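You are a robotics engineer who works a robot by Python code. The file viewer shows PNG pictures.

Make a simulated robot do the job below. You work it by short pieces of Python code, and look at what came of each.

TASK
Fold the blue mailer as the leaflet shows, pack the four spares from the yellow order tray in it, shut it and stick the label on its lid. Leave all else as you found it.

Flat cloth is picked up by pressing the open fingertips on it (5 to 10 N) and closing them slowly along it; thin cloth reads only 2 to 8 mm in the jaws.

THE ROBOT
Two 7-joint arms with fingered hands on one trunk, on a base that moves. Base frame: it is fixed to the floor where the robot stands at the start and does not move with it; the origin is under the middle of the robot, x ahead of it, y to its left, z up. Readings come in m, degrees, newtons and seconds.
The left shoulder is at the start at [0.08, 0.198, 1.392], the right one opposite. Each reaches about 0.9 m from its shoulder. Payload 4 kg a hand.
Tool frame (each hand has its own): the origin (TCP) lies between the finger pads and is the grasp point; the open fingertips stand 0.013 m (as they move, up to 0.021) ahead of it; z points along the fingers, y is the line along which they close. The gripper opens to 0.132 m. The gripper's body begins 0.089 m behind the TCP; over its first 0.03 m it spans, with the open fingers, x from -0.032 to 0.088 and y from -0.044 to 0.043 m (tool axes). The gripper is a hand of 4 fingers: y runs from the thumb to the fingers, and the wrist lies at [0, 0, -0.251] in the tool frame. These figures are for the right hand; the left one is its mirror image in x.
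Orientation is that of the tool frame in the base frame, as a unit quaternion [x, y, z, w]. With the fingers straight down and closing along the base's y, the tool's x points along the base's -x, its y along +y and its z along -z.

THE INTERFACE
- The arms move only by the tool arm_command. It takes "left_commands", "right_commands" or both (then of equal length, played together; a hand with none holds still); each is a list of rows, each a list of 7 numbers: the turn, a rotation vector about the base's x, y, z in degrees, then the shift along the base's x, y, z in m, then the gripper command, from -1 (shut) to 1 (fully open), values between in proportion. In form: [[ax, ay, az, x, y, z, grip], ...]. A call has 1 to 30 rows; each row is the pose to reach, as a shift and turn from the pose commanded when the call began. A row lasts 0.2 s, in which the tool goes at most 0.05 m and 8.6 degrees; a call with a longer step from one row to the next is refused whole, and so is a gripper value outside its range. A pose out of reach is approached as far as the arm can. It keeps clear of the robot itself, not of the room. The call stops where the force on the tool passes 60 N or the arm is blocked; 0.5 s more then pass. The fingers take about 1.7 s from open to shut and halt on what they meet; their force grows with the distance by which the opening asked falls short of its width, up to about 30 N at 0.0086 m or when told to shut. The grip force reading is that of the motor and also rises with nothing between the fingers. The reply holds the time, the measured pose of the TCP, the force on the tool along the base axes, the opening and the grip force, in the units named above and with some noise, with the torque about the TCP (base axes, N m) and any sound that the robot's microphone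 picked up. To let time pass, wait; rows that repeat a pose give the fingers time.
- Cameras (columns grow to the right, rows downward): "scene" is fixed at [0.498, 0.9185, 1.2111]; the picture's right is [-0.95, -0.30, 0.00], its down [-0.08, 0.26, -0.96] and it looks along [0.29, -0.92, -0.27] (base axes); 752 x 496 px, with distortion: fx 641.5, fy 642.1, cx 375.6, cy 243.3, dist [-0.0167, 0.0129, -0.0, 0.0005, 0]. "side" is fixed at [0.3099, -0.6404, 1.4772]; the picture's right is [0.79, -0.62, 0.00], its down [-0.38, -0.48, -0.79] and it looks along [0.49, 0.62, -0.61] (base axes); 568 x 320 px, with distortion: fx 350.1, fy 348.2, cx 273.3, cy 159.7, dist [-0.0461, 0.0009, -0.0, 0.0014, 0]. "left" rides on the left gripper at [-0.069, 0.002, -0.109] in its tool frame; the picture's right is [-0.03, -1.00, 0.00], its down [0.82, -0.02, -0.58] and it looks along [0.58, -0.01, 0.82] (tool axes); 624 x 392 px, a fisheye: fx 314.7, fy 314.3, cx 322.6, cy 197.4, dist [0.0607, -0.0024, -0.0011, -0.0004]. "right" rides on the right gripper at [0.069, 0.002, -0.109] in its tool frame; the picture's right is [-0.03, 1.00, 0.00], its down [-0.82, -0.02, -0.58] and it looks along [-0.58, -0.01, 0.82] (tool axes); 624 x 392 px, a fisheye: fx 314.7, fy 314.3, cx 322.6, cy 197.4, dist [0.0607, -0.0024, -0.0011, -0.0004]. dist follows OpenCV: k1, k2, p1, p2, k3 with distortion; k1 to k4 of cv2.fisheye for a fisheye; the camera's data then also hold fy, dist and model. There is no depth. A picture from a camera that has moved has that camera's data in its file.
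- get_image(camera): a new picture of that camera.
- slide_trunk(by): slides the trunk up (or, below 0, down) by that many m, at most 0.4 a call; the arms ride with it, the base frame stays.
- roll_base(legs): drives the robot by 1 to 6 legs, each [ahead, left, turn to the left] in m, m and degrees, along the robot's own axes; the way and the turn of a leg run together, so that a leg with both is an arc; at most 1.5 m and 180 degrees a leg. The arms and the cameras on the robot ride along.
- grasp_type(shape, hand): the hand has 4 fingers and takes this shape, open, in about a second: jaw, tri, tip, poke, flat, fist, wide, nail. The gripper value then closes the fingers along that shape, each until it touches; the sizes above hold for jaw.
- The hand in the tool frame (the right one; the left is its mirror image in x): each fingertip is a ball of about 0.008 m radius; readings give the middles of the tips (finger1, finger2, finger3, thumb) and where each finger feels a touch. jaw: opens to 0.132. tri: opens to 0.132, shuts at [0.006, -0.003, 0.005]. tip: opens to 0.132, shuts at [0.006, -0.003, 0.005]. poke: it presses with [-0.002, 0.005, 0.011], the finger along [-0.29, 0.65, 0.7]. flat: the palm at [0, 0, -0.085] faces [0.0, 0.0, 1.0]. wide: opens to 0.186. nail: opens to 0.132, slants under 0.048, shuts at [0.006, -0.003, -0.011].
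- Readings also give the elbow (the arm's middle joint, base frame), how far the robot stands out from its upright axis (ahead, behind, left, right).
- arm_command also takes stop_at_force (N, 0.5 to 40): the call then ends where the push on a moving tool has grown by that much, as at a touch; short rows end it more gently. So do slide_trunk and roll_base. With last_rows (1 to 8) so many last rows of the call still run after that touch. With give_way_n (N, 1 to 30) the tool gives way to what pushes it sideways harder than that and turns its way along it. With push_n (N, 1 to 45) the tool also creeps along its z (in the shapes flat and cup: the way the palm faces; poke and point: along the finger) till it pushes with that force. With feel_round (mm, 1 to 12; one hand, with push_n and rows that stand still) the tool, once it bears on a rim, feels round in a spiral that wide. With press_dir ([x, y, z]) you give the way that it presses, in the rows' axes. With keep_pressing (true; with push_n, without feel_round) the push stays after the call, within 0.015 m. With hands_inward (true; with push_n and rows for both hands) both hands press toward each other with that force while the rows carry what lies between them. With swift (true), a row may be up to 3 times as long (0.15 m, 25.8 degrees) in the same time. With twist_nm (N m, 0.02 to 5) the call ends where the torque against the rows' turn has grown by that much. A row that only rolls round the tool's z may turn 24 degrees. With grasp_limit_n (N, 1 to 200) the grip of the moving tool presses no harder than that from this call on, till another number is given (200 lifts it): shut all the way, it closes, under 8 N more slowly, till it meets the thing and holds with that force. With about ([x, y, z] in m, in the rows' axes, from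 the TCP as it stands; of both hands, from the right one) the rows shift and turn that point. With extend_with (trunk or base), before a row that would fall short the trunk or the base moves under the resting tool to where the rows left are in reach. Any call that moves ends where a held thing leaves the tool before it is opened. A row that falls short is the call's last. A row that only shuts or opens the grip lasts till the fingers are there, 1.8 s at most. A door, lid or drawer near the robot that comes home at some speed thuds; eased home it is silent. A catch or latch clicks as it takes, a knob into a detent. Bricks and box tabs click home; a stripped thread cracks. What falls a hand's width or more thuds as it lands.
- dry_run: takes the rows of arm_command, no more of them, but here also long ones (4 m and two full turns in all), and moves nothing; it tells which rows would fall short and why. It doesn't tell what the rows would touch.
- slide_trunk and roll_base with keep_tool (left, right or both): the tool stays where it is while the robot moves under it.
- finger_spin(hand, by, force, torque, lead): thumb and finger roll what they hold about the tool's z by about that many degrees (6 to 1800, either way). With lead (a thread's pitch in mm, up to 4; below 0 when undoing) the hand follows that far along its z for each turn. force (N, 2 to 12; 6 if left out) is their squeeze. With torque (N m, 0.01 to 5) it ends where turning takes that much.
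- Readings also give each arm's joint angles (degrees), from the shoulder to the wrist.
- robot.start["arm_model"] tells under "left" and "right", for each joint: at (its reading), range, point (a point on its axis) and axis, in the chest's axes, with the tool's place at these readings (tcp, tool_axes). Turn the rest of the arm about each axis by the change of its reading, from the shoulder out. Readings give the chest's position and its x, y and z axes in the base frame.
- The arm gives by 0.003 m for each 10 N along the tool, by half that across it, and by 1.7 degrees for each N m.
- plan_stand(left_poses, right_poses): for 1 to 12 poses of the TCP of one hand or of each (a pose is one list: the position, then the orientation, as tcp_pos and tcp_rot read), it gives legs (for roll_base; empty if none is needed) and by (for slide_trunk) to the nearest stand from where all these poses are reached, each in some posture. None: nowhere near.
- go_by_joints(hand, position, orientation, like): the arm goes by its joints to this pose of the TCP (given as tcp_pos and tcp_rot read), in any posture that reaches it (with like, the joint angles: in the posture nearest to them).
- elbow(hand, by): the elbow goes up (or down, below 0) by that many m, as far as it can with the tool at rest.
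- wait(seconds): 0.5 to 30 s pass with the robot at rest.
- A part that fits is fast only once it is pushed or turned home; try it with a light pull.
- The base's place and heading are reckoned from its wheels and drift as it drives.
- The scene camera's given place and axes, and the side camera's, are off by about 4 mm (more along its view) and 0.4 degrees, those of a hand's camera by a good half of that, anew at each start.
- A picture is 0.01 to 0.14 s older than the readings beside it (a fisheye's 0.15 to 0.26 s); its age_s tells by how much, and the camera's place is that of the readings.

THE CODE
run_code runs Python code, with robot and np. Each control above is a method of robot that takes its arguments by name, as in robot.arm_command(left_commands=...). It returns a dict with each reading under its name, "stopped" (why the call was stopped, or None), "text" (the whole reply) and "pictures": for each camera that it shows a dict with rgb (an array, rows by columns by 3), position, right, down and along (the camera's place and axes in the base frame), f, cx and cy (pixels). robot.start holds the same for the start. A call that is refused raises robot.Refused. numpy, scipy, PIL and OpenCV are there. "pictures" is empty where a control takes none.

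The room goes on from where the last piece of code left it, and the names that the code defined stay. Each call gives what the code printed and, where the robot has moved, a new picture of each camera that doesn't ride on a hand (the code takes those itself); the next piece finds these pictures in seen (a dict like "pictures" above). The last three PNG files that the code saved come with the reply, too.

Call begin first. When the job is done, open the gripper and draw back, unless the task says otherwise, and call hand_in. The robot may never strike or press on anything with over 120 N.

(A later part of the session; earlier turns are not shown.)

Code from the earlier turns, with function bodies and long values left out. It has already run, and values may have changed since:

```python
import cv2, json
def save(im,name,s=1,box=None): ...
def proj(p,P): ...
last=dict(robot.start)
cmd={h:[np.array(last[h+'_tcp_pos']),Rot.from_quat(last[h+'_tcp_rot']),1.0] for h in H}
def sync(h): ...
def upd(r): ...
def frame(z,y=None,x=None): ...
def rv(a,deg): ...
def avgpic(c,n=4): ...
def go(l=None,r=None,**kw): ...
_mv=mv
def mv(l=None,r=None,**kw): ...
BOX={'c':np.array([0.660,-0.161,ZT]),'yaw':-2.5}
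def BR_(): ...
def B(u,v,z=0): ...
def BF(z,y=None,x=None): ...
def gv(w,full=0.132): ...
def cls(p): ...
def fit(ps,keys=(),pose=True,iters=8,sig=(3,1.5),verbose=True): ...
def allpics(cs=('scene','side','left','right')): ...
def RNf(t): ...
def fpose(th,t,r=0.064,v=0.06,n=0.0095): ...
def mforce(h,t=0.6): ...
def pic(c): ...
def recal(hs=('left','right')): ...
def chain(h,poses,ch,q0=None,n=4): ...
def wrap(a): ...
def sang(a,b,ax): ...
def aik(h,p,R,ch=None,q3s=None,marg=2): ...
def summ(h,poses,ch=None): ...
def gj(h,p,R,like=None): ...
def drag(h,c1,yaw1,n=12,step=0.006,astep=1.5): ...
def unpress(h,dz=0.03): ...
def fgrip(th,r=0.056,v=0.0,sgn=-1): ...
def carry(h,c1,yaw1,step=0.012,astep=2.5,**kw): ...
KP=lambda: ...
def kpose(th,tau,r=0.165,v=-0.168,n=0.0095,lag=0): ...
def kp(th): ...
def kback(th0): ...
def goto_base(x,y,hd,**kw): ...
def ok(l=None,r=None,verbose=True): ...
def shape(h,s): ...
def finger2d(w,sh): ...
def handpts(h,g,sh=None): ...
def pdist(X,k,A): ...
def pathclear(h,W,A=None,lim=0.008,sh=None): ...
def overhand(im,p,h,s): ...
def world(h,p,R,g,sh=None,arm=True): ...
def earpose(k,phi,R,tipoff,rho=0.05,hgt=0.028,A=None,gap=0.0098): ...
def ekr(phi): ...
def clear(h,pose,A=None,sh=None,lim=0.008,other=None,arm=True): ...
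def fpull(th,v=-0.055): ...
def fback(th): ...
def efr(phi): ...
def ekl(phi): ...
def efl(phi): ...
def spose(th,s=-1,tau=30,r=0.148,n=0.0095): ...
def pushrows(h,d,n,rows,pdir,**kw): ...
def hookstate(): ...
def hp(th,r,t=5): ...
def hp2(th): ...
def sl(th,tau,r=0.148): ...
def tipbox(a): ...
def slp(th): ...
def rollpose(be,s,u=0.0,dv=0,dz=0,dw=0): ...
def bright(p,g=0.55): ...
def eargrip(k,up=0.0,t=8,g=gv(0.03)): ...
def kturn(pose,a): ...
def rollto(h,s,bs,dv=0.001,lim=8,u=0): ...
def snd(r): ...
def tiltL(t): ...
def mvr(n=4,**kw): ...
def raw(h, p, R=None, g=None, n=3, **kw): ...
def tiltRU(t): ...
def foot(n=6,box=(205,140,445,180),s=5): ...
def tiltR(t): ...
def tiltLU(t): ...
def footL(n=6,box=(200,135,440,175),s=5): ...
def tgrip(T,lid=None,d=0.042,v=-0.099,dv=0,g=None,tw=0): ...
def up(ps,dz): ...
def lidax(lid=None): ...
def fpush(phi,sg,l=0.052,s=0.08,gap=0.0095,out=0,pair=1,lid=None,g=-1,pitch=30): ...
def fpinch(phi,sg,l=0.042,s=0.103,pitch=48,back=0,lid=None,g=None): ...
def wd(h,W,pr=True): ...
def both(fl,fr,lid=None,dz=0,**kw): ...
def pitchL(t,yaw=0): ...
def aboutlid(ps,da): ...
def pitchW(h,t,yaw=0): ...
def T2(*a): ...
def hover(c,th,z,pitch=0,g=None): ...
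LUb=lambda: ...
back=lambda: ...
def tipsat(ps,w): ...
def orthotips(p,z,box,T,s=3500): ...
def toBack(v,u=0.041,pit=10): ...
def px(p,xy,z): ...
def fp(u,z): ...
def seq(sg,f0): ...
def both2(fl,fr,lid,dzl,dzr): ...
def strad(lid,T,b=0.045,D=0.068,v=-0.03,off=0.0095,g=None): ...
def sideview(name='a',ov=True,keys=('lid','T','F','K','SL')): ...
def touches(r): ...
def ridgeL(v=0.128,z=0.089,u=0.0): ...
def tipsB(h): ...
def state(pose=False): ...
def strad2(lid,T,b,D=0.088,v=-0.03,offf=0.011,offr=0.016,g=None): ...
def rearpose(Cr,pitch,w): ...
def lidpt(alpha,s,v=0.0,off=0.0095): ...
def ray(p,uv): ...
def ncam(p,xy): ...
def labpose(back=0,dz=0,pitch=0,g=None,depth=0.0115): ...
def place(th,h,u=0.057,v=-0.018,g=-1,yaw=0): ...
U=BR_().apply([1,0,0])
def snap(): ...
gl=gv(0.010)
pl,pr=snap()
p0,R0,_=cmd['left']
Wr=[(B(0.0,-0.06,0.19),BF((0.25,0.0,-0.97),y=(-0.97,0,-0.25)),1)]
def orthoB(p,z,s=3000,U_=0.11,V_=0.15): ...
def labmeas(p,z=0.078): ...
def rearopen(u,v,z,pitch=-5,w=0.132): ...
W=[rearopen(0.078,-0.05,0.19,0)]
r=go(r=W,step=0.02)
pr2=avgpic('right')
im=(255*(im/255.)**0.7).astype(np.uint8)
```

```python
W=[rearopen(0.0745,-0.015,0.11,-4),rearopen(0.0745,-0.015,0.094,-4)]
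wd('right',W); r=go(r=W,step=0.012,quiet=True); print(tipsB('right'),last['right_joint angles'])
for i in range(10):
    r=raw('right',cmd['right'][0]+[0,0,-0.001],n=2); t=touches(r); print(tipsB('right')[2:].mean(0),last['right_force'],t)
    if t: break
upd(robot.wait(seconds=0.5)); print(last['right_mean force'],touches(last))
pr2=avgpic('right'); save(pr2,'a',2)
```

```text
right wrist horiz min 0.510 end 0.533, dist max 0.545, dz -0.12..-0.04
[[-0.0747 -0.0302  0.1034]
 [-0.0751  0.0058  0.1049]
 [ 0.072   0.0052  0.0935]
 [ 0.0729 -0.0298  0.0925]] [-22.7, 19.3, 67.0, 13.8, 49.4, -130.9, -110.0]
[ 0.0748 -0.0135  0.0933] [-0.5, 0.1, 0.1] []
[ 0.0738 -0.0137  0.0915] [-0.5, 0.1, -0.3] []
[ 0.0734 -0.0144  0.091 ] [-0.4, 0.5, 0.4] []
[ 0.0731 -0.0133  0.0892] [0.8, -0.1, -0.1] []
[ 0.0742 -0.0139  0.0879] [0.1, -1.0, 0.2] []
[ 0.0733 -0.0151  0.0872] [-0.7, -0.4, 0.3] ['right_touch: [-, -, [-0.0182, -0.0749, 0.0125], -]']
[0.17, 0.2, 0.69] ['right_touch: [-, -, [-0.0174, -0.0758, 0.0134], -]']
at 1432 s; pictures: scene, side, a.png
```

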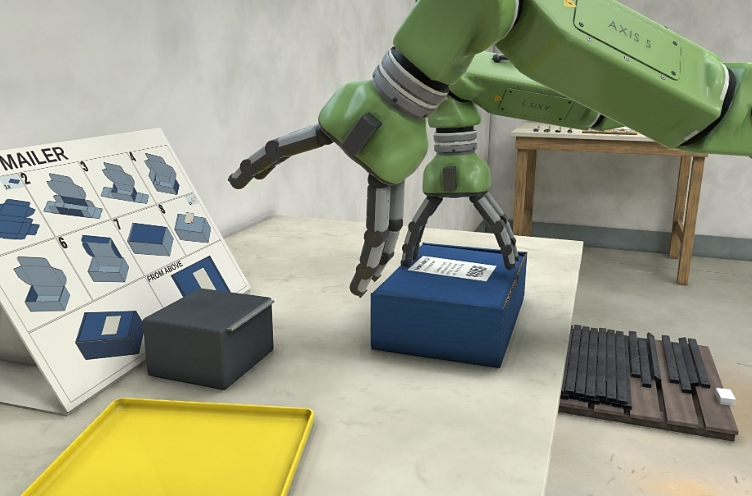

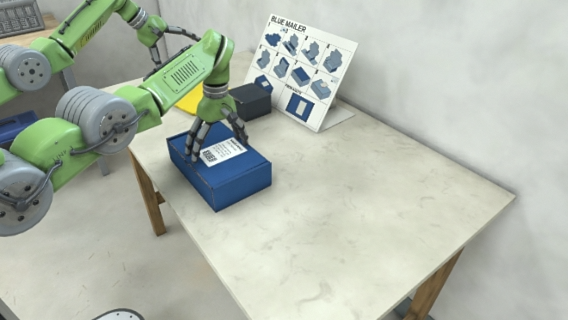

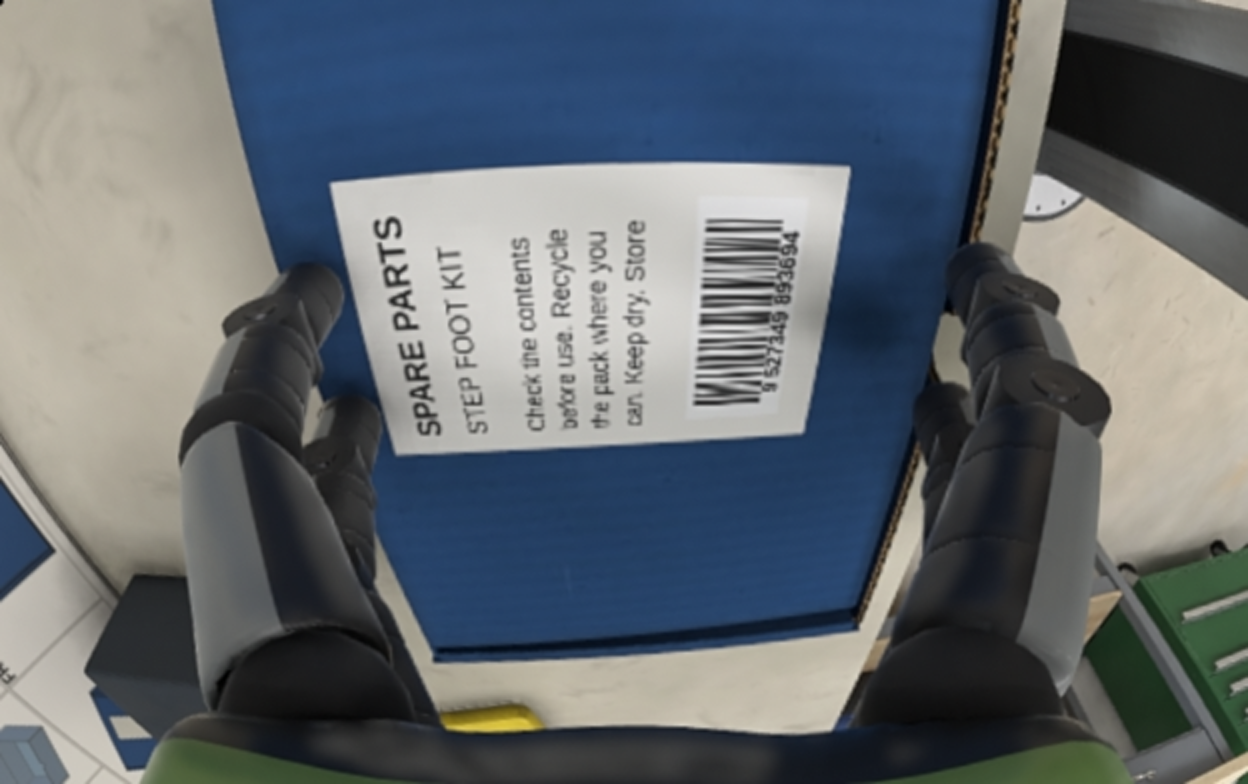

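```python
def relpos(p):
    im=orthoB(p,0.078).astype(float); w=im.min(2)
    def edge(prof,thr,rev=False):
        idx=np.where(prof>thr)[0]; return (idx[0],idx[-1])
    out=[]
    for v in (0.012,-0.042):
        c=int((0.15-v)*3000); prof=w[:,c-6:c+6].mean(1); a,b=edge(prof[100:530],110); out.append((round(0.11-(a+100)/3000,4),round(0.11-(b+100)/3000,4)))
    r_=int((0.11-0.0)*3000); prof=w[r_-4:r_+4].mean(0); a,b=edge(prof[250:750],110); vv=(round(0.15-(a+250)/3000,4),round(0.15-(b+250)/3000,4))
    c=int((0.15+0.07)*3000); bl=(im[:,c-10:c+10,2]-im[:,c-10:c+10,0]).mean(1); idx=np.where(bl>20)[0]
    print('label far/near L,R',out,'left/right',vv,'| lid blue u',round(0.11-idx[0]/3000,4),round(0.11-idx[-1]/3000,4))
relpos(pr2)
U=BR_().apply([1,0,0]); V=BR_().apply([0,1,0])
for i in range(3):
    r=raw('right',cmd['right'][0]-0.003*U-0.0008*V+[0,0,-0.0001],n=3); upd(robot.wait(seconds=0.5)); print(tipsB('right')[2:].mean(0),last['right_mean force'],touches(last))
    pr2=avgpic('right',2); relpos(pr2)
save(pr2,'a',2)
```

```text
label far/near L,R [(np.float64(0.066), np.float64(-0.0443)), (np.float64(0.0643), np.float64(-0.0463))] left/right (np.float64(0.0227), np.float64(-0.0507)) | lid blue u 0.082 -0.078
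[ 0.0706 -0.0143  0.0873] [0.22, 0.05, 0.23] []
label far/near L,R [(np.float64(0.0663), np.float64(-0.043)), (np.float64(0.0653), np.float64(-0.0453))] left/right (np.float64(0.0223), np.float64(-0.051)) | lid blue u 0.083 -0.077
[ 0.068  -0.0152  0.0882] [0.21, -0.25, 0.45] ['right_touch: [-, -, [-0.018, -0.074, 0.0137], -]']
label far/near L,R [(np.float64(0.0627), np.float64(-0.0463)), (np.float64(0.062), np.float64(-0.0487))] left/right (np.float64(0.0227), np.float64(-0.0507)) | lid blue u 0.0813 -0.079
[ 0.0652 -0.0163  0.0877] [0.24, 0.03, 0.33] []
label far/near L,R [(np.float64(0.0607), np.float64(-0.0497)), (np.float64(0.06), np.float64(-0.0513))] left/right (np.float64(0.021), np.float64(-0.053)) | lid blue u 0.0823 -0.0793
at 1437 s; pictures: scene, side, a.png
```

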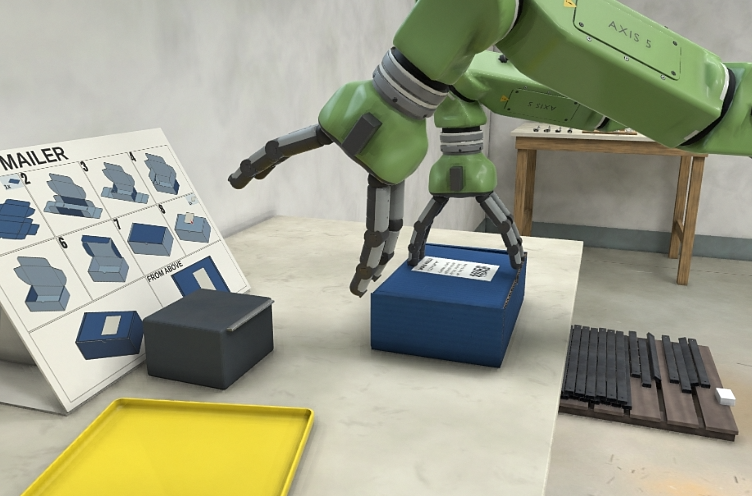

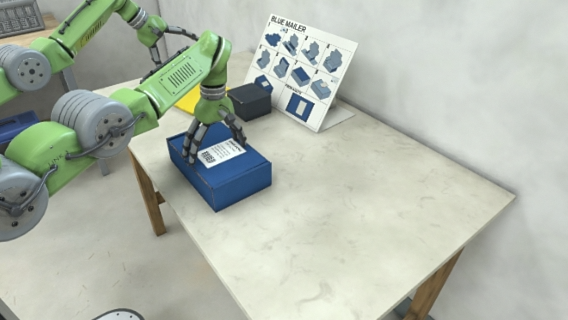

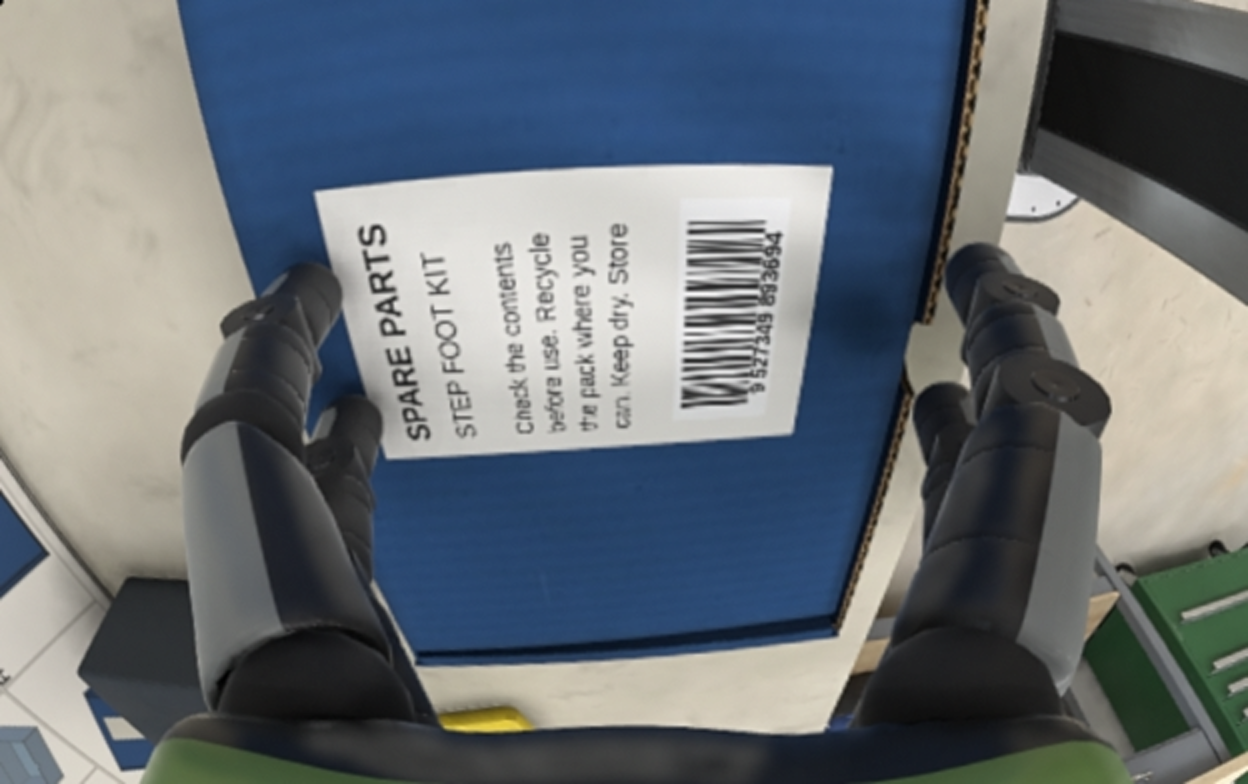

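```python
for i in range(2):
    r=raw('right',cmd['right'][0]-0.0022*U-0.0005*V+[0,0,-0.0001],n=3); upd(robot.wait(seconds=0.5)); print(tipsB('right')[2:].mean(0),last['right_mean force'],touches(last))
    pr2=avgpic('right',2); relpos(pr2)
r=raw('right',cmd['right'][0]+0.002*U+[0,0,0.01],n=4); sync('right')
r=go(r=rearopen(0.078,-0.06,0.19,0),step=0.02,quiet=True); upd(robot.wait(seconds=0.6)); pr2=avgpic('right')
def topview(name='a'):
    pr2=avgpic('right'); im=labmeas(pr2); im=(255*(im/255.)**0.7).astype(np.uint8)
    P_=lambda u,v:(int((0.15-v)*3000),int((0.11-u)*3000))
    cv2.rectangle(im,P_(0.085,0.128),P_(-0.085,-0.128),(255,255,0),1); save(im,name,1.3); return pr2
pr2=topview()
```

```text
[ 0.0639 -0.0146  0.0867] [0.12, -0.22, -0.15] ['right_touch: [-, -, [-0.0178, -0.0722, 0.0122], -]']
label far/near L,R [(np.float64(0.0603), np.float64(-0.0493)), (np.float64(0.0603), np.float64(-0.0507))] left/right (np.float64(0.02), np.float64(-0.054)) | lid blue u 0.0833 -0.0777
[ 0.0617 -0.0175  0.0872] [0.3, 0.07, 0.63] []
label far/near L,R [(np.float64(0.057), np.float64(-0.051)), (np.float64(0.058), np.float64(-0.053))] left/right (np.float64(0.0213), np.float64(-0.0527)) | lid blue u 0.082 -0.079
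label centre u 0.0038 v -0.0171 size 0.0760 0.1134 ang 1.2
at 1443 s; pictures: scene, side, a.png
```

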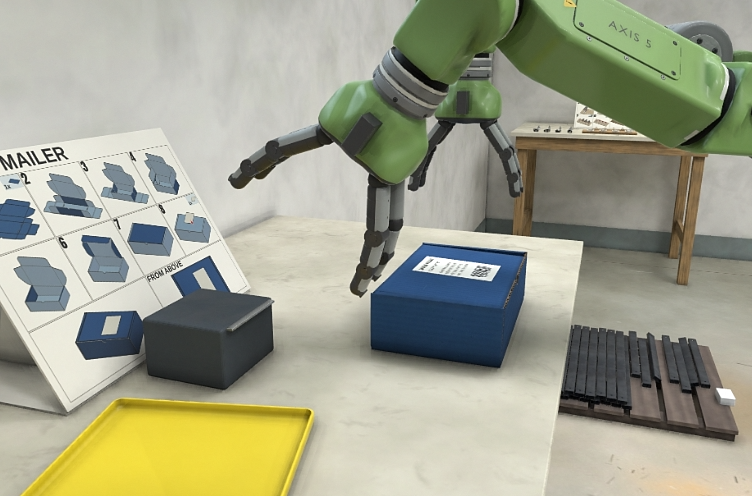

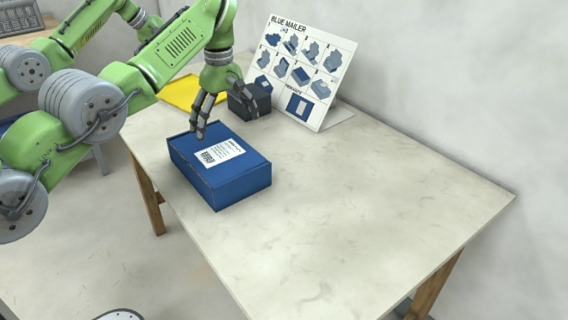

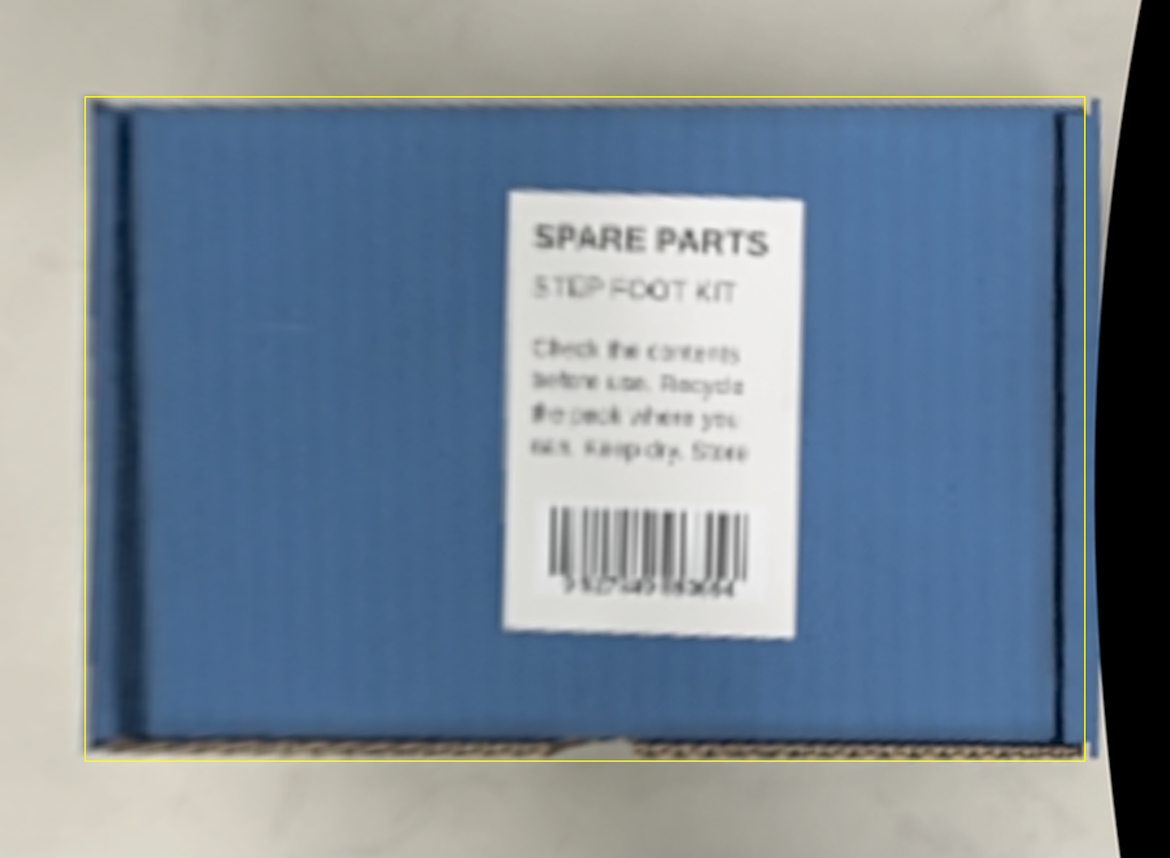

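```python
def tipR(u,v,z,pitch=5,roll=3):
    a=np.radians(pitch); R=BR_()*rv('x',roll)*frame((np.sin(a),0,-np.cos(a)),x=(0,-1,0)); return (B(u,v,z)-R.apply([0.018,-0.074,0.005]),R,1)
W=[tipR(-0.002,0.031,0.13),tipR(-0.002,0.031,0.093)]
wd('right',W); pathclear('right',W,lim=0.01); r=go(r=W,step=0.012,quiet=True); print(tipsB('right'),last['right_joint angles'])
for i in range(12):
    r=raw('right',cmd['right'][0]+[0,0,-0.0009],n=2); t=touches(r)
    if t: break
print(tipsB('right')[3],last['right_force'],t)
def vpos(p):
    im=orthoB(p,0.078).astype(float); w=im.min(2); o=[]
    for u in (0.05,0.03,-0.05):
        r_=int((0.11-u)*3000); prof=w[r_-3:r_+3].mean(0); idx=np.where(prof[330:700]>110)[0]
        o.append((round(0.15-(idx[0]+330)/3000,4),round(0.15-(idx[-1]+330)/3000,4)) if len(idx) else None)
    print([tuple(map(float,x)) if x else None for x in o])
upd(robot.wait(seconds=0.5)); vpos(avgpic('right',2))
vt=tipsB('right')[3][1]; tot=vt-(0.0209+0.0045-0.0035); print('travel',tot)
for i in range(3):
    r=raw('right',cmd['right'][0]-tot/3*V,n=3); upd(robot.wait(seconds=0.5)); print(tipsB('right')[3],last['right_mean force'],touches(last)); vpos(avgpic('right',2))
r=raw('right',cmd['right'][0]+0.002*V+[0,0,0.01],n=4); sync('right')
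r=go(r=rearopen(0.078,-0.06,0.19,0),step=0.02,quiet=True); upd(robot.wait(seconds=0.6)); pr2=topview()
```

```text
right wrist horiz min 0.453 end 0.453, dist max 0.497, dz -0.13..-0.03
right path of 14 {'tip-1/lid': (7, 13)}
[[-0.1499  0.0327  0.0799]
 [-0.1505  0.0687  0.0828]
 [-0.0025  0.0681  0.0954]
 [-0.0026  0.0326  0.0937]] [-34.6, -8.4, 85.9, 26.9, 41.4, -122.2, -103.9]
[-0.0024  0.0311  0.085 ] [-0.2, 0.2, 2.0] ['right_touch: [-, -, -, [0.0185, -0.0734, 0.0117]]']
[(0.0223, -0.0433), (0.0227, -0.038), (0.024, -0.0217)]
travel 0.008
[-0.0032  0.0282  0.0834] [0.38, 0.37, 1.08] ['right_touch: [-, -, -, [0.0195, -0.0744, 0.0118]]']
[(0.0217, -0.0467), (0.022, -0.0407), (0.0233, -0.0243)]
[-0.0034  0.0248  0.0846] [0.29, 1.27, 1.44] ['right_touch: [-, -, -, [0.0186, -0.0733, 0.0123]]']
[(0.0213, -0.049), (0.0217, -0.0437), (0.023, -0.0277)]
[-0.0037  0.0233  0.0843] [0.03, 1.03, 1.48] ['right_touch: [-, -, -, [0.0205, -0.074, 0.0102]]']
[(0.0207, -0.0517), (0.04, -0.046), (0.0223, -0.03)]
label centre u 0.0035 v -0.0171 size 0.0757 0.1137 ang 1.1
at 1463 s; pictures: scene, side, a.png
```

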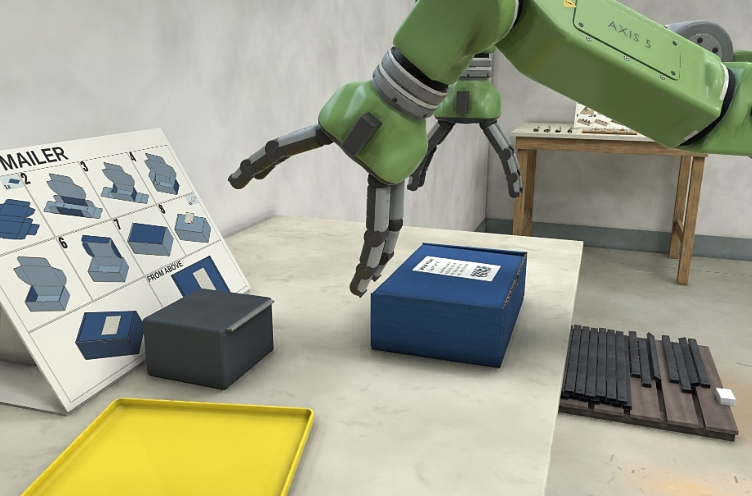

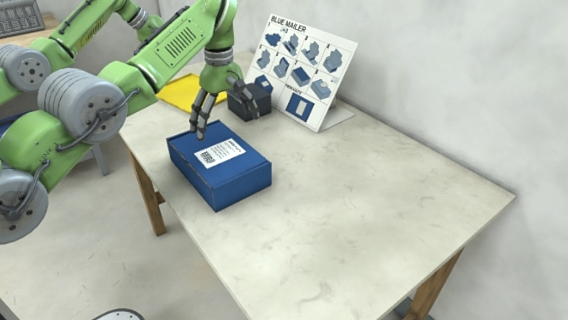

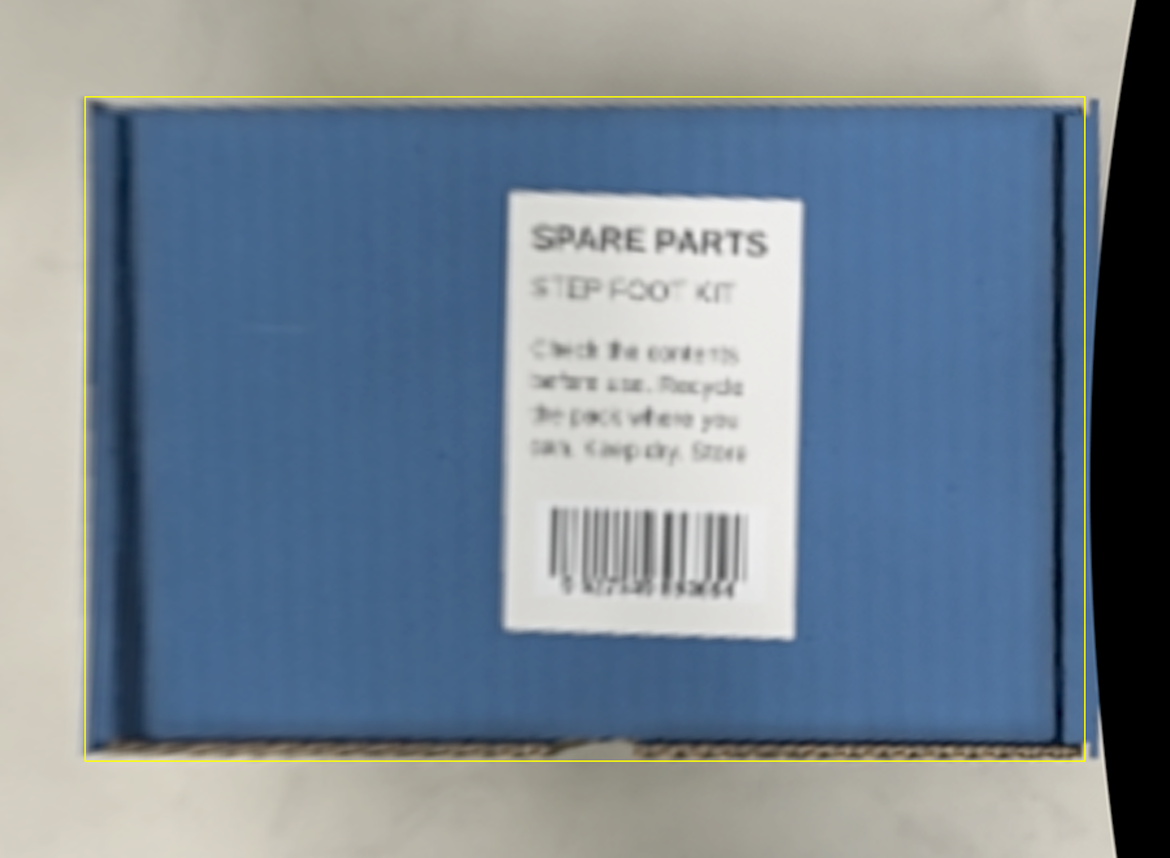

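```python
def four(du,dv,w,z):
    a=np.radians(1.4); R=BR_()*rv('z',-1)*frame((np.sin(a),0,-np.cos(a)),x=(0,-1,0)); return (B(0.0035+du,-0.017+dv,z)-R.apply([0,0,0.005]),R,gv(w))
def dab(dv,w,F=16):
    r=mv(r=four(0,dv,w,0.094),step=0.012,quiet=True)
    r=mv(r=four(0,dv,w,0.082),step=0.003,stop_at_force=3,quiet=True) if False else _mv(r=four(0,dv,w,0.086),step=0.003,quiet=True)
    for i in range(8):
        f=last['right_force'][2]
        if f>F-1.5: break
        r=raw('right',cmd['right'][0]+[0,0,-float(np.clip((F-f)/2600,0.001,0.004))],n=2)
        if r['stopped']: break
    r=upd(robot.wait(seconds=1.0)); print(dv,w,snd(r),last['right_mean force'],np.round(tipsB('right')[:,2],4),[t.count('[')-1 for t in touches(r)])
    _mv(r=four(0,dv,w,0.098),step=0.004,quiet=True); sync('right')
r=go(r=four(0,0,0.016,0.12),step=0.02,quiet=True)
dab(0,0.016)
pr2=pic('right'); save(pr2,'a',1.5); save(pic('scene'),'b',4,box=(340,170,640,390))
```

```text
0 0.016 [] [-2.43, -2.95, 16.19] [0.0876 0.0862 0.0877 0.0885] [4]
at 1471 s; pictures: scene, side, a.png, b.png
```

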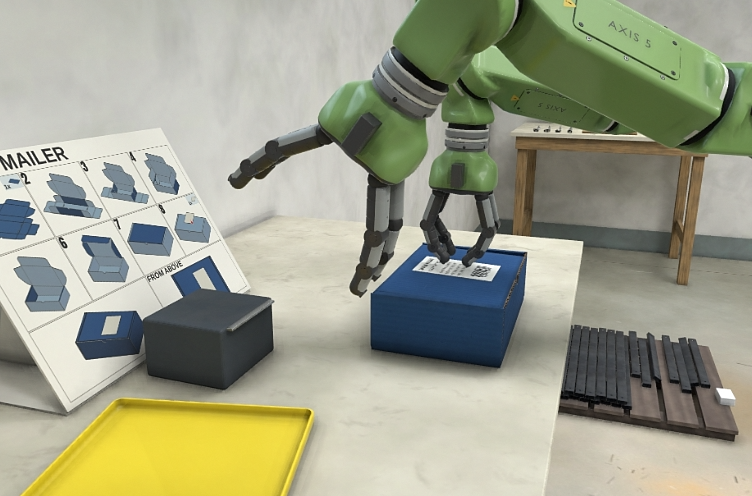

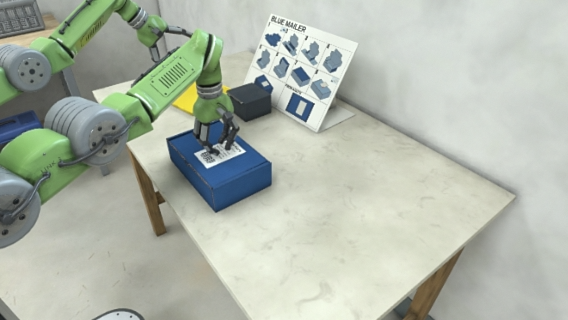

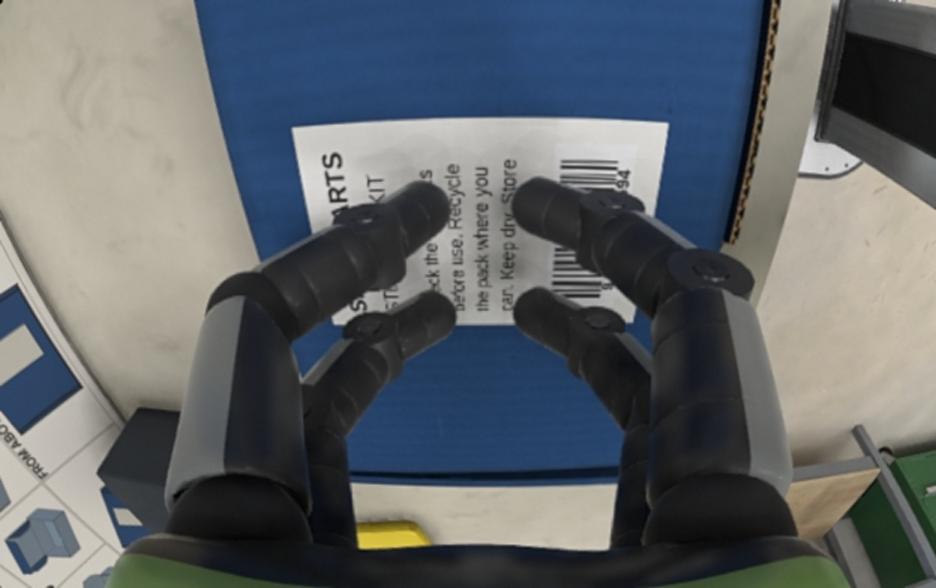

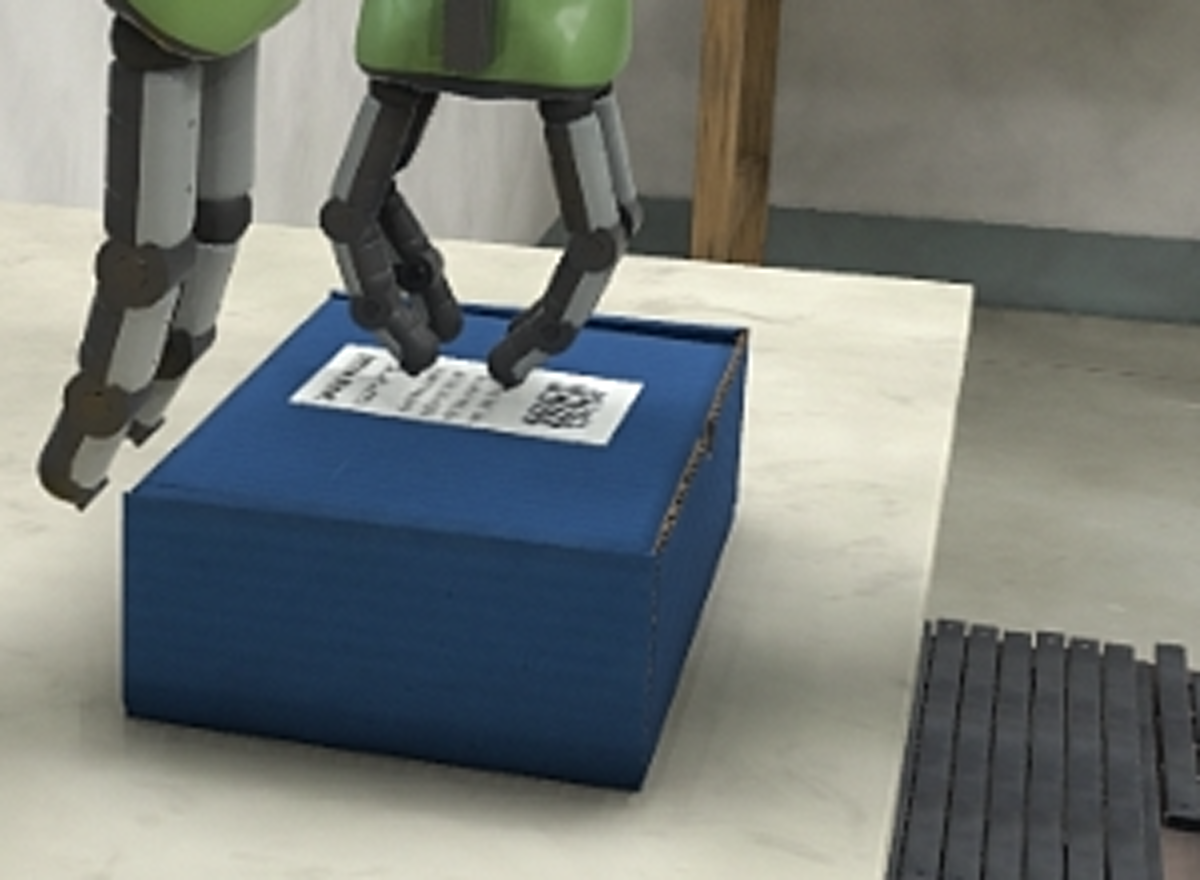

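```python
for w in (0.016,0.05,0.083):
    for dv in ((0.012,-0.012) if w==0.016 else (0,0.012,-0.012)):
        dab(dv,w,F=18)
r=go(r=rearopen(0.078,-0.06,0.19,0),step=0.02,quiet=True); upd(robot.wait(seconds=0.6)); pr2=topview(); save(pic('scene'),'b',4,box=(340,170,640,390))
```

```text
0.012 0.016 [] [-3.12, -0.86, 18.25] [0.0861 0.0861 0.0865 0.0864] [4]
-0.012 0.016 [] [-2.92, -2.48, 17.57] [0.0868 0.0867 0.0872 0.0871] [3]
0 0.05 [] [-3.89, -2.41, 18.59] [0.0857 0.0873 0.0883 0.0882] [4]
0.012 0.05 [] [-3.62, -1.04, 17.18] [0.0866 0.0864 0.0882 0.0882] [3]
-0.012 0.05 [] [-2.71, 0.3, 18.83] [0.0866 0.0878 0.0886 0.089 ] [3]
0 0.083 [] [-4.09, -2.89, 18.09] [0.0864 0.0865 0.0905 0.0893] [3]
0.012 0.083 [] [-0.84, -0.92, 17.45] [0.0859 0.0859 0.0888 0.0884] [3]
-0.012 0.083 [] [-1.73, -1.85, 17.1] [0.0853 0.0855 0.0886 0.0882] [3]
label centre u 0.0054 v -0.0174 size 0.0760 0.1133 ang 1.3
at 1525 s; pictures: scene, side, a.png, b.png
```

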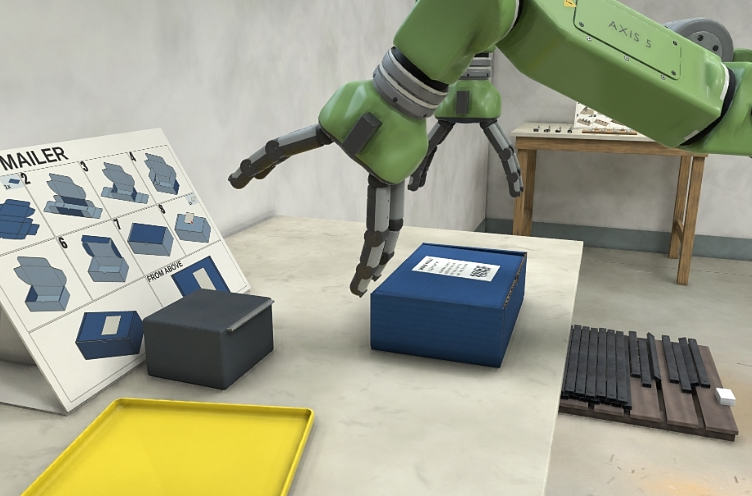

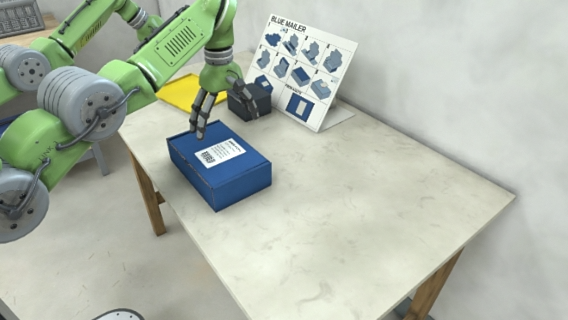

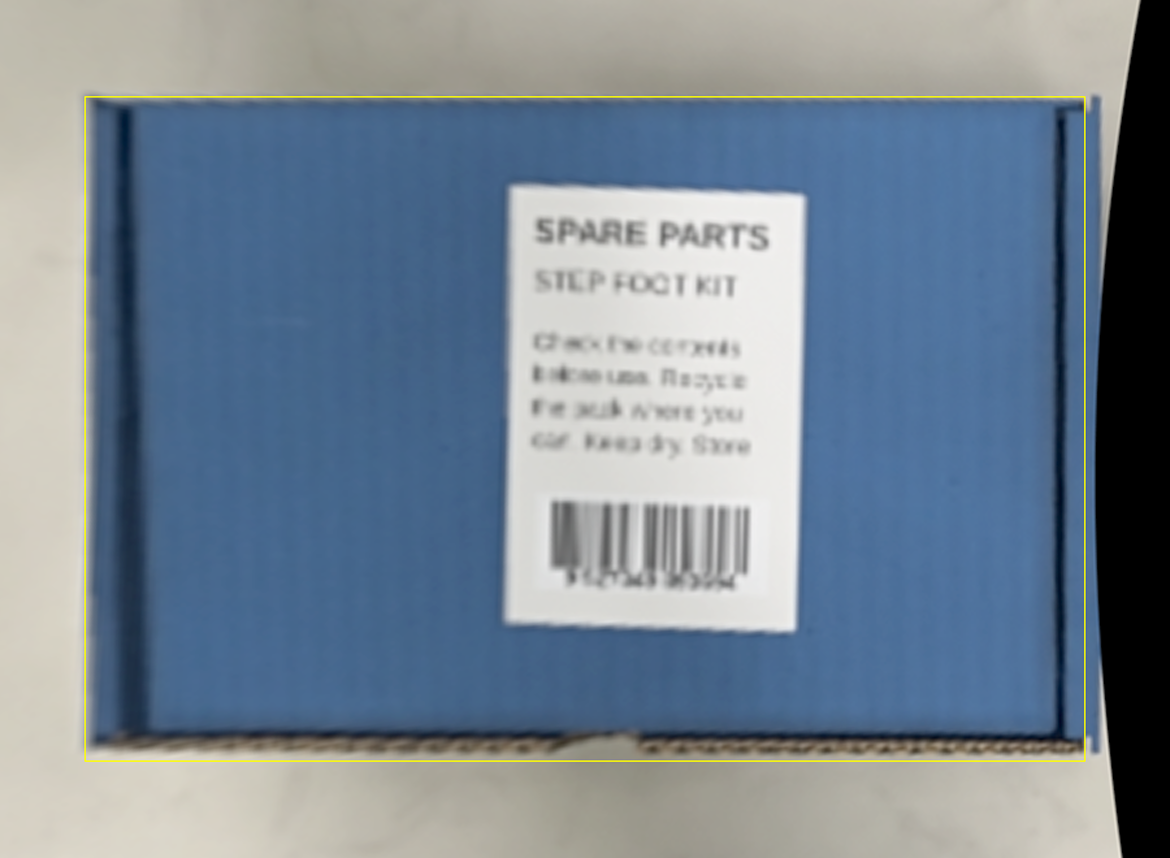

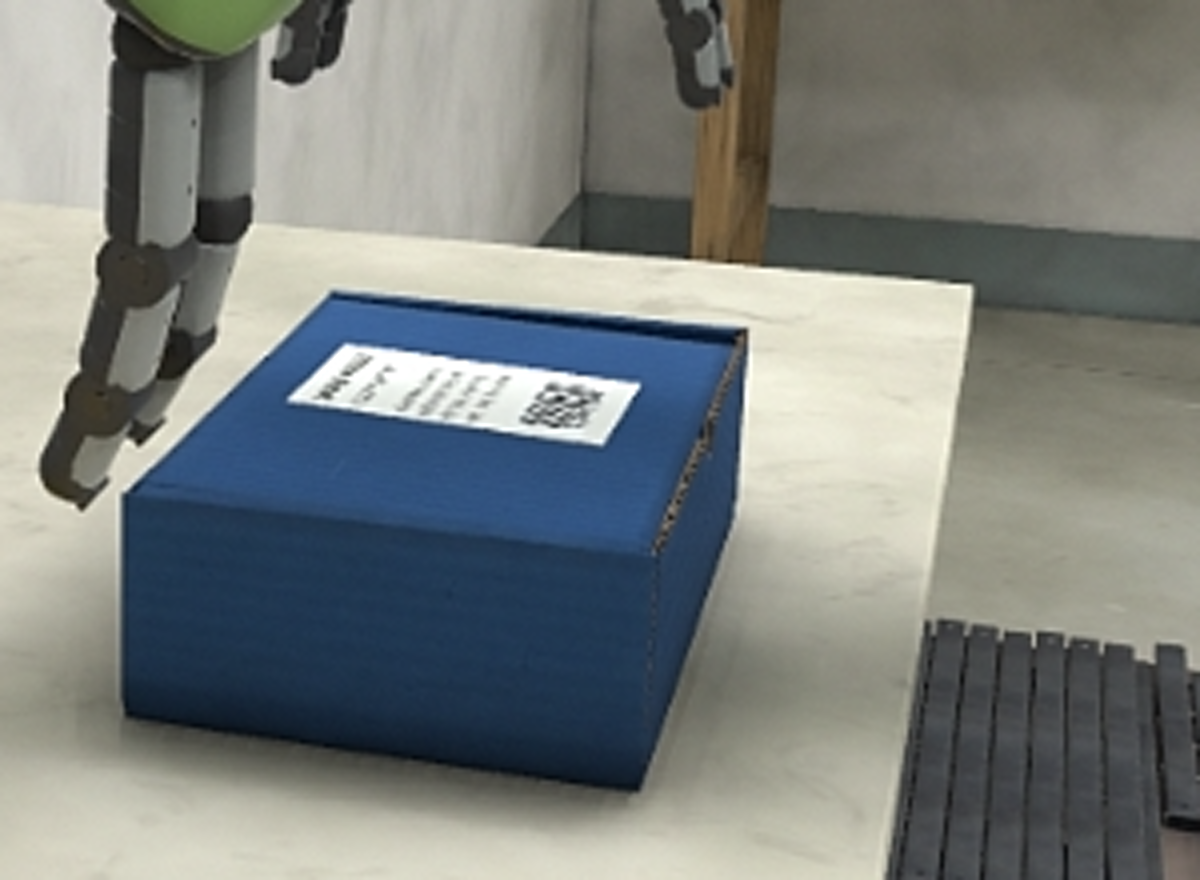

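```python
W=[rearopen(0.0705,-0.017,0.11,-4),rearopen(0.0705,-0.017,0.092,-4)]
r=go(r=W,step=0.012,quiet=True)
for i in range(12):
    r=raw('right',cmd['right'][0]+[0,0,-0.0008],n=2); t=touches(r)
    if t: break
upd(robot.wait(seconds=0.5)); print(tipsB('right')[2:].mean(0),last['right_mean force'],touches(last))
relpos(avgpic('right',2))
for i in range(4):
    r=raw('right',cmd['right'][0]-0.003*U+[0,0,-0.0001],n=3); upd(robot.wait(seconds=0.5)); print(tipsB('right')[2:].mean(0),last['right_mean force'],touches(last))
    pr2=avgpic('right',2); relpos(pr2)
save(pr2,'b',1.5)
r=raw('right',cmd['right'][0]+[0,0,0.01],n=4); sync('right')
r=go(r=rearopen(0.078,-0.06,0.19,0),step=0.02,quiet=True); upd(robot.wait(seconds=0.6)); pr2=topview()
```

```text
[ 0.0711 -0.0158  0.0869] [0.03, -0.59, 1.36] ['right_touch: [-, -, [-0.0175, -0.075, 0.0119], [0.0181, -0.0748, 0.0127]]']
label far/near L,R [(np.float64(0.0617), np.float64(-0.0487)), (np.float64(0.0603), np.float64(-0.0507))] left/right (np.float64(0.0213), np.float64(-0.0523)) | lid blue u 0.084 -0.0767
[ 0.0679 -0.0163  0.0862] [0.46, 0.38, 1.29] ['right_touch: [-, -, [-0.018, -0.0752, 0.0117], [0.0179, -0.0754, 0.0125]]']
label far/near L,R [(np.float64(0.0607), np.float64(-0.05)), (np.float64(0.0593), np.float64(-0.0517))] left/right (np.float64(0.021), np.float64(-0.053)) | lid blue u 0.083 -0.078
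[ 0.0651 -0.0159  0.0863] [0.96, 0.14, 1.7] ['right_touch: [-, -, [-0.0175, -0.0755, 0.0117], [0.0181, -0.0755, 0.0119]]']
label far/near L,R [(np.float64(0.0613), np.float64(-0.0483)), (np.float64(0.06), np.float64(-0.0503))] left/right (np.float64(0.0207), np.float64(-0.0527)) | lid blue u 0.0837 -0.0763
[ 0.0619 -0.0161  0.0867] [0.06, -0.08, 1.22] ['right_touch: [-, -, [-0.0172, -0.0728, 0.0131], -]']
label far/near L,R [(np.float64(0.058), np.float64(-0.0493)), (np.float64(0.0593), np.float64(-0.0513))] left/right (np.float64(0.0207), np.float64(-0.0527)) | lid blue u 0.083 -0.077
[ 0.0595 -0.017   0.0859] [0.78, -0.07, 2.08] ['right_touch: [-, -, [-0.0185, -0.0756, 0.0124], [0.0178, -0.0751, 0.0111]]']
label far/near L,R [(np.float64(0.0567), np.float64(-0.0497)), (np.float64(0.0593), np.float64(-0.0517))] left/right (np.float64(0.0197), np.float64(-0.054)) | lid blue u 0.0833 -0.0777
label centre u 0.0057 v -0.0189 size 0.0753 0.1127 ang 1.1
at 1540 s; pictures: scene, side, b.png, a.png
```

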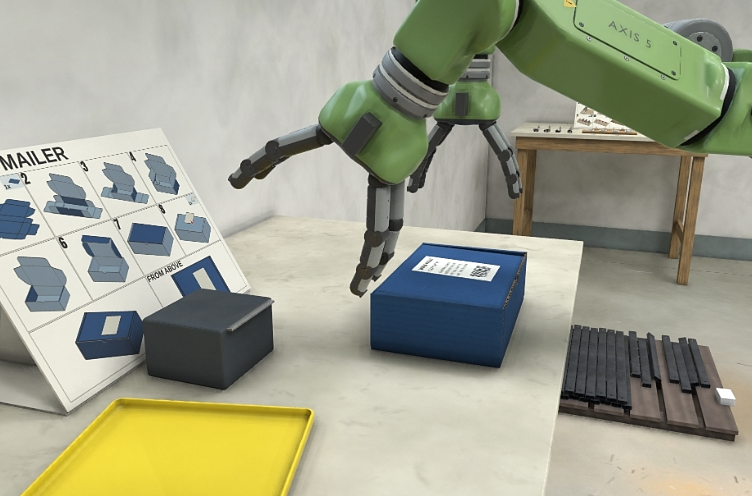

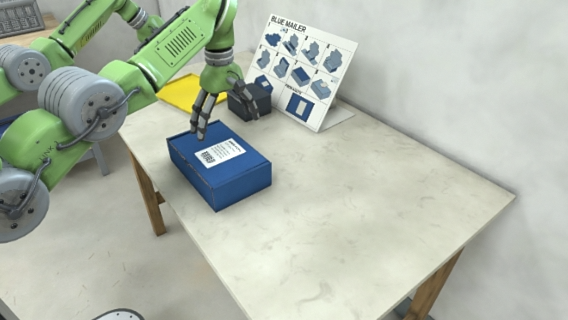

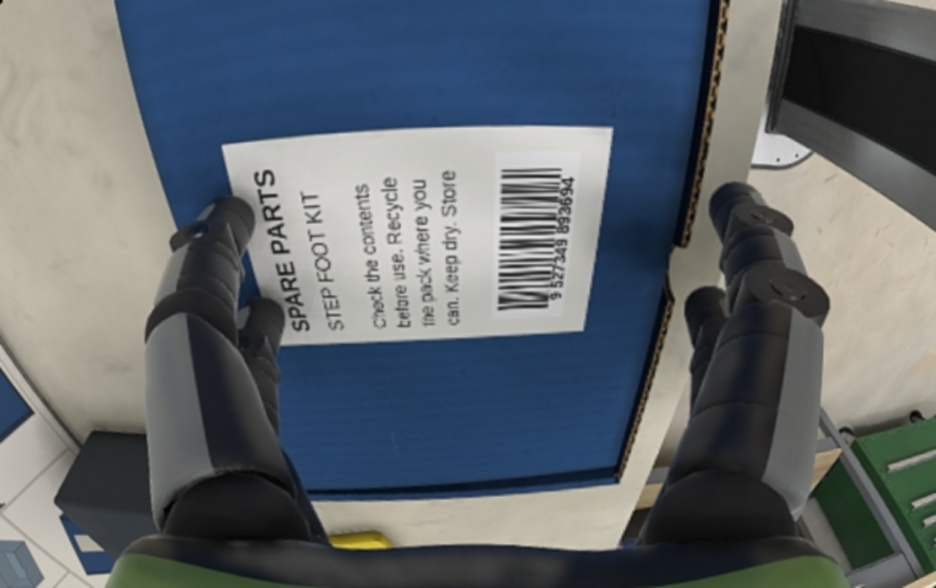

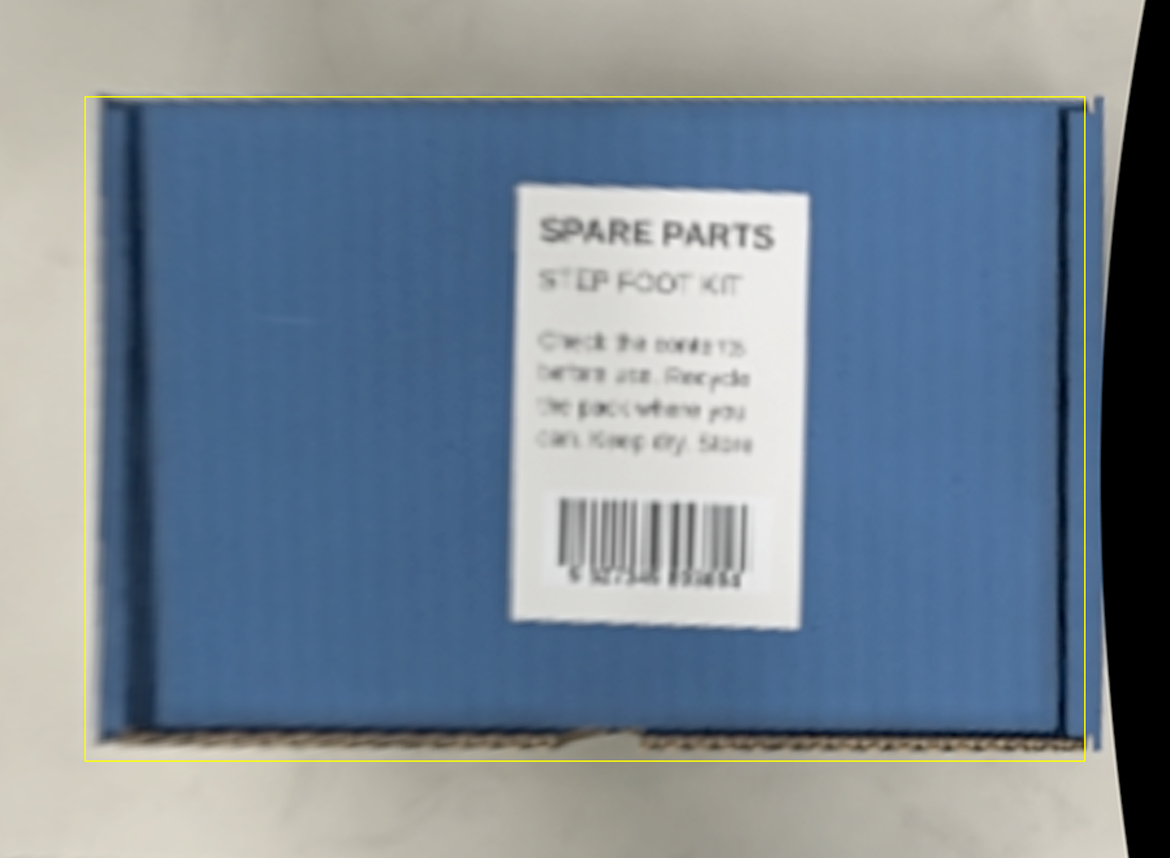

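```python
def dab2(u,v,F=12):
    r=mv(r=rearopen(u,v,0.098,-4),step=0.012,quiet=True)
    r=_mv(r=rearopen(u,v,0.085,-4),step=0.003,quiet=True)
    for i in range(8):
        f=last['right_force'][2]
        if f>F-1.5: break
        r=raw('right',cmd['right'][0]+[0,0,-float(np.clip((F-f)/2600,0.001,0.003))],n=2)
        if r['stopped']: break
    r=upd(robot.wait(seconds=1.0)); print(u,v,snd(r),last['right_mean force'],np.round(tipsB('right')[2:],4).tolist(),[t.count('[')-1 for t in touches(r)])
    _mv(r=rearopen(u,v,0.10,-4),step=0.004,quiet=True); sync('right')
wd('right',[rearopen(0.053,-0.018,0.10,-4),rearopen(-0.043,-0.018,0.10,-4)])
r=go(r=rearopen(0.053,-0.006,0.11,-4),step=0.02,quiet=True)
for u,v in ((0.053,-0.006),(0.053,-0.030),(0.028,0.0),(0.005,0.0),(-0.018,0.0),(-0.043,-0.005),(-0.043,-0.029)): dab2(u,v)
r=go(r=rearopen(0.078,-0.06,0.19,0),step=0.02,quiet=True); upd(robot.wait(seconds=0.6)); pr2=topview()
```

```text
right wrist horiz min 0.425 end 0.425, dist max 0.524, dz -0.11..-0.04
0.053 -0.006 [] [-3.29, -0.53, 11.33] [[0.0526, 0.0117, 0.086], [0.0523, -0.0246, 0.0853]] [2]
0.053 -0.03 [] [-3.77, 0.0, 11.04] [[0.0533, -0.0123, 0.0859], [0.0539, -0.0485, 0.0852]] [2]
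0.028 0.0 [] [-3.86, 0.35, 11.48] [[0.0271, 0.0189, 0.0865], [0.0269, -0.0178, 0.0856]] [2]
0.005 0.0 [] [-4.24, -0.75, 11.87] [[0.0076, 0.0179, 0.0846], [0.008, -0.0185, 0.085]] [2]
-0.018 0.0 [] [-3.34, -0.78, 11.55] [[-0.0193, 0.0173, 0.0828], [-0.0194, -0.0182, 0.0836]] [2]
-0.043 -0.005 [] [-3.85, -0.25, 11.38] [[-0.0421, 0.0127, 0.0823], [-0.0421, -0.0247, 0.0827]] [2]
-0.043 -0.029 [] [-3.63, -0.7, 10.43] [[-0.0432, -0.0116, 0.0834], [-0.0425, -0.0484, 0.0834]] [2]
label centre u 0.0068 v -0.0177 size 0.0755 0.1126 ang 1.2
at 1601 s; pictures: scene, side, a.png
```

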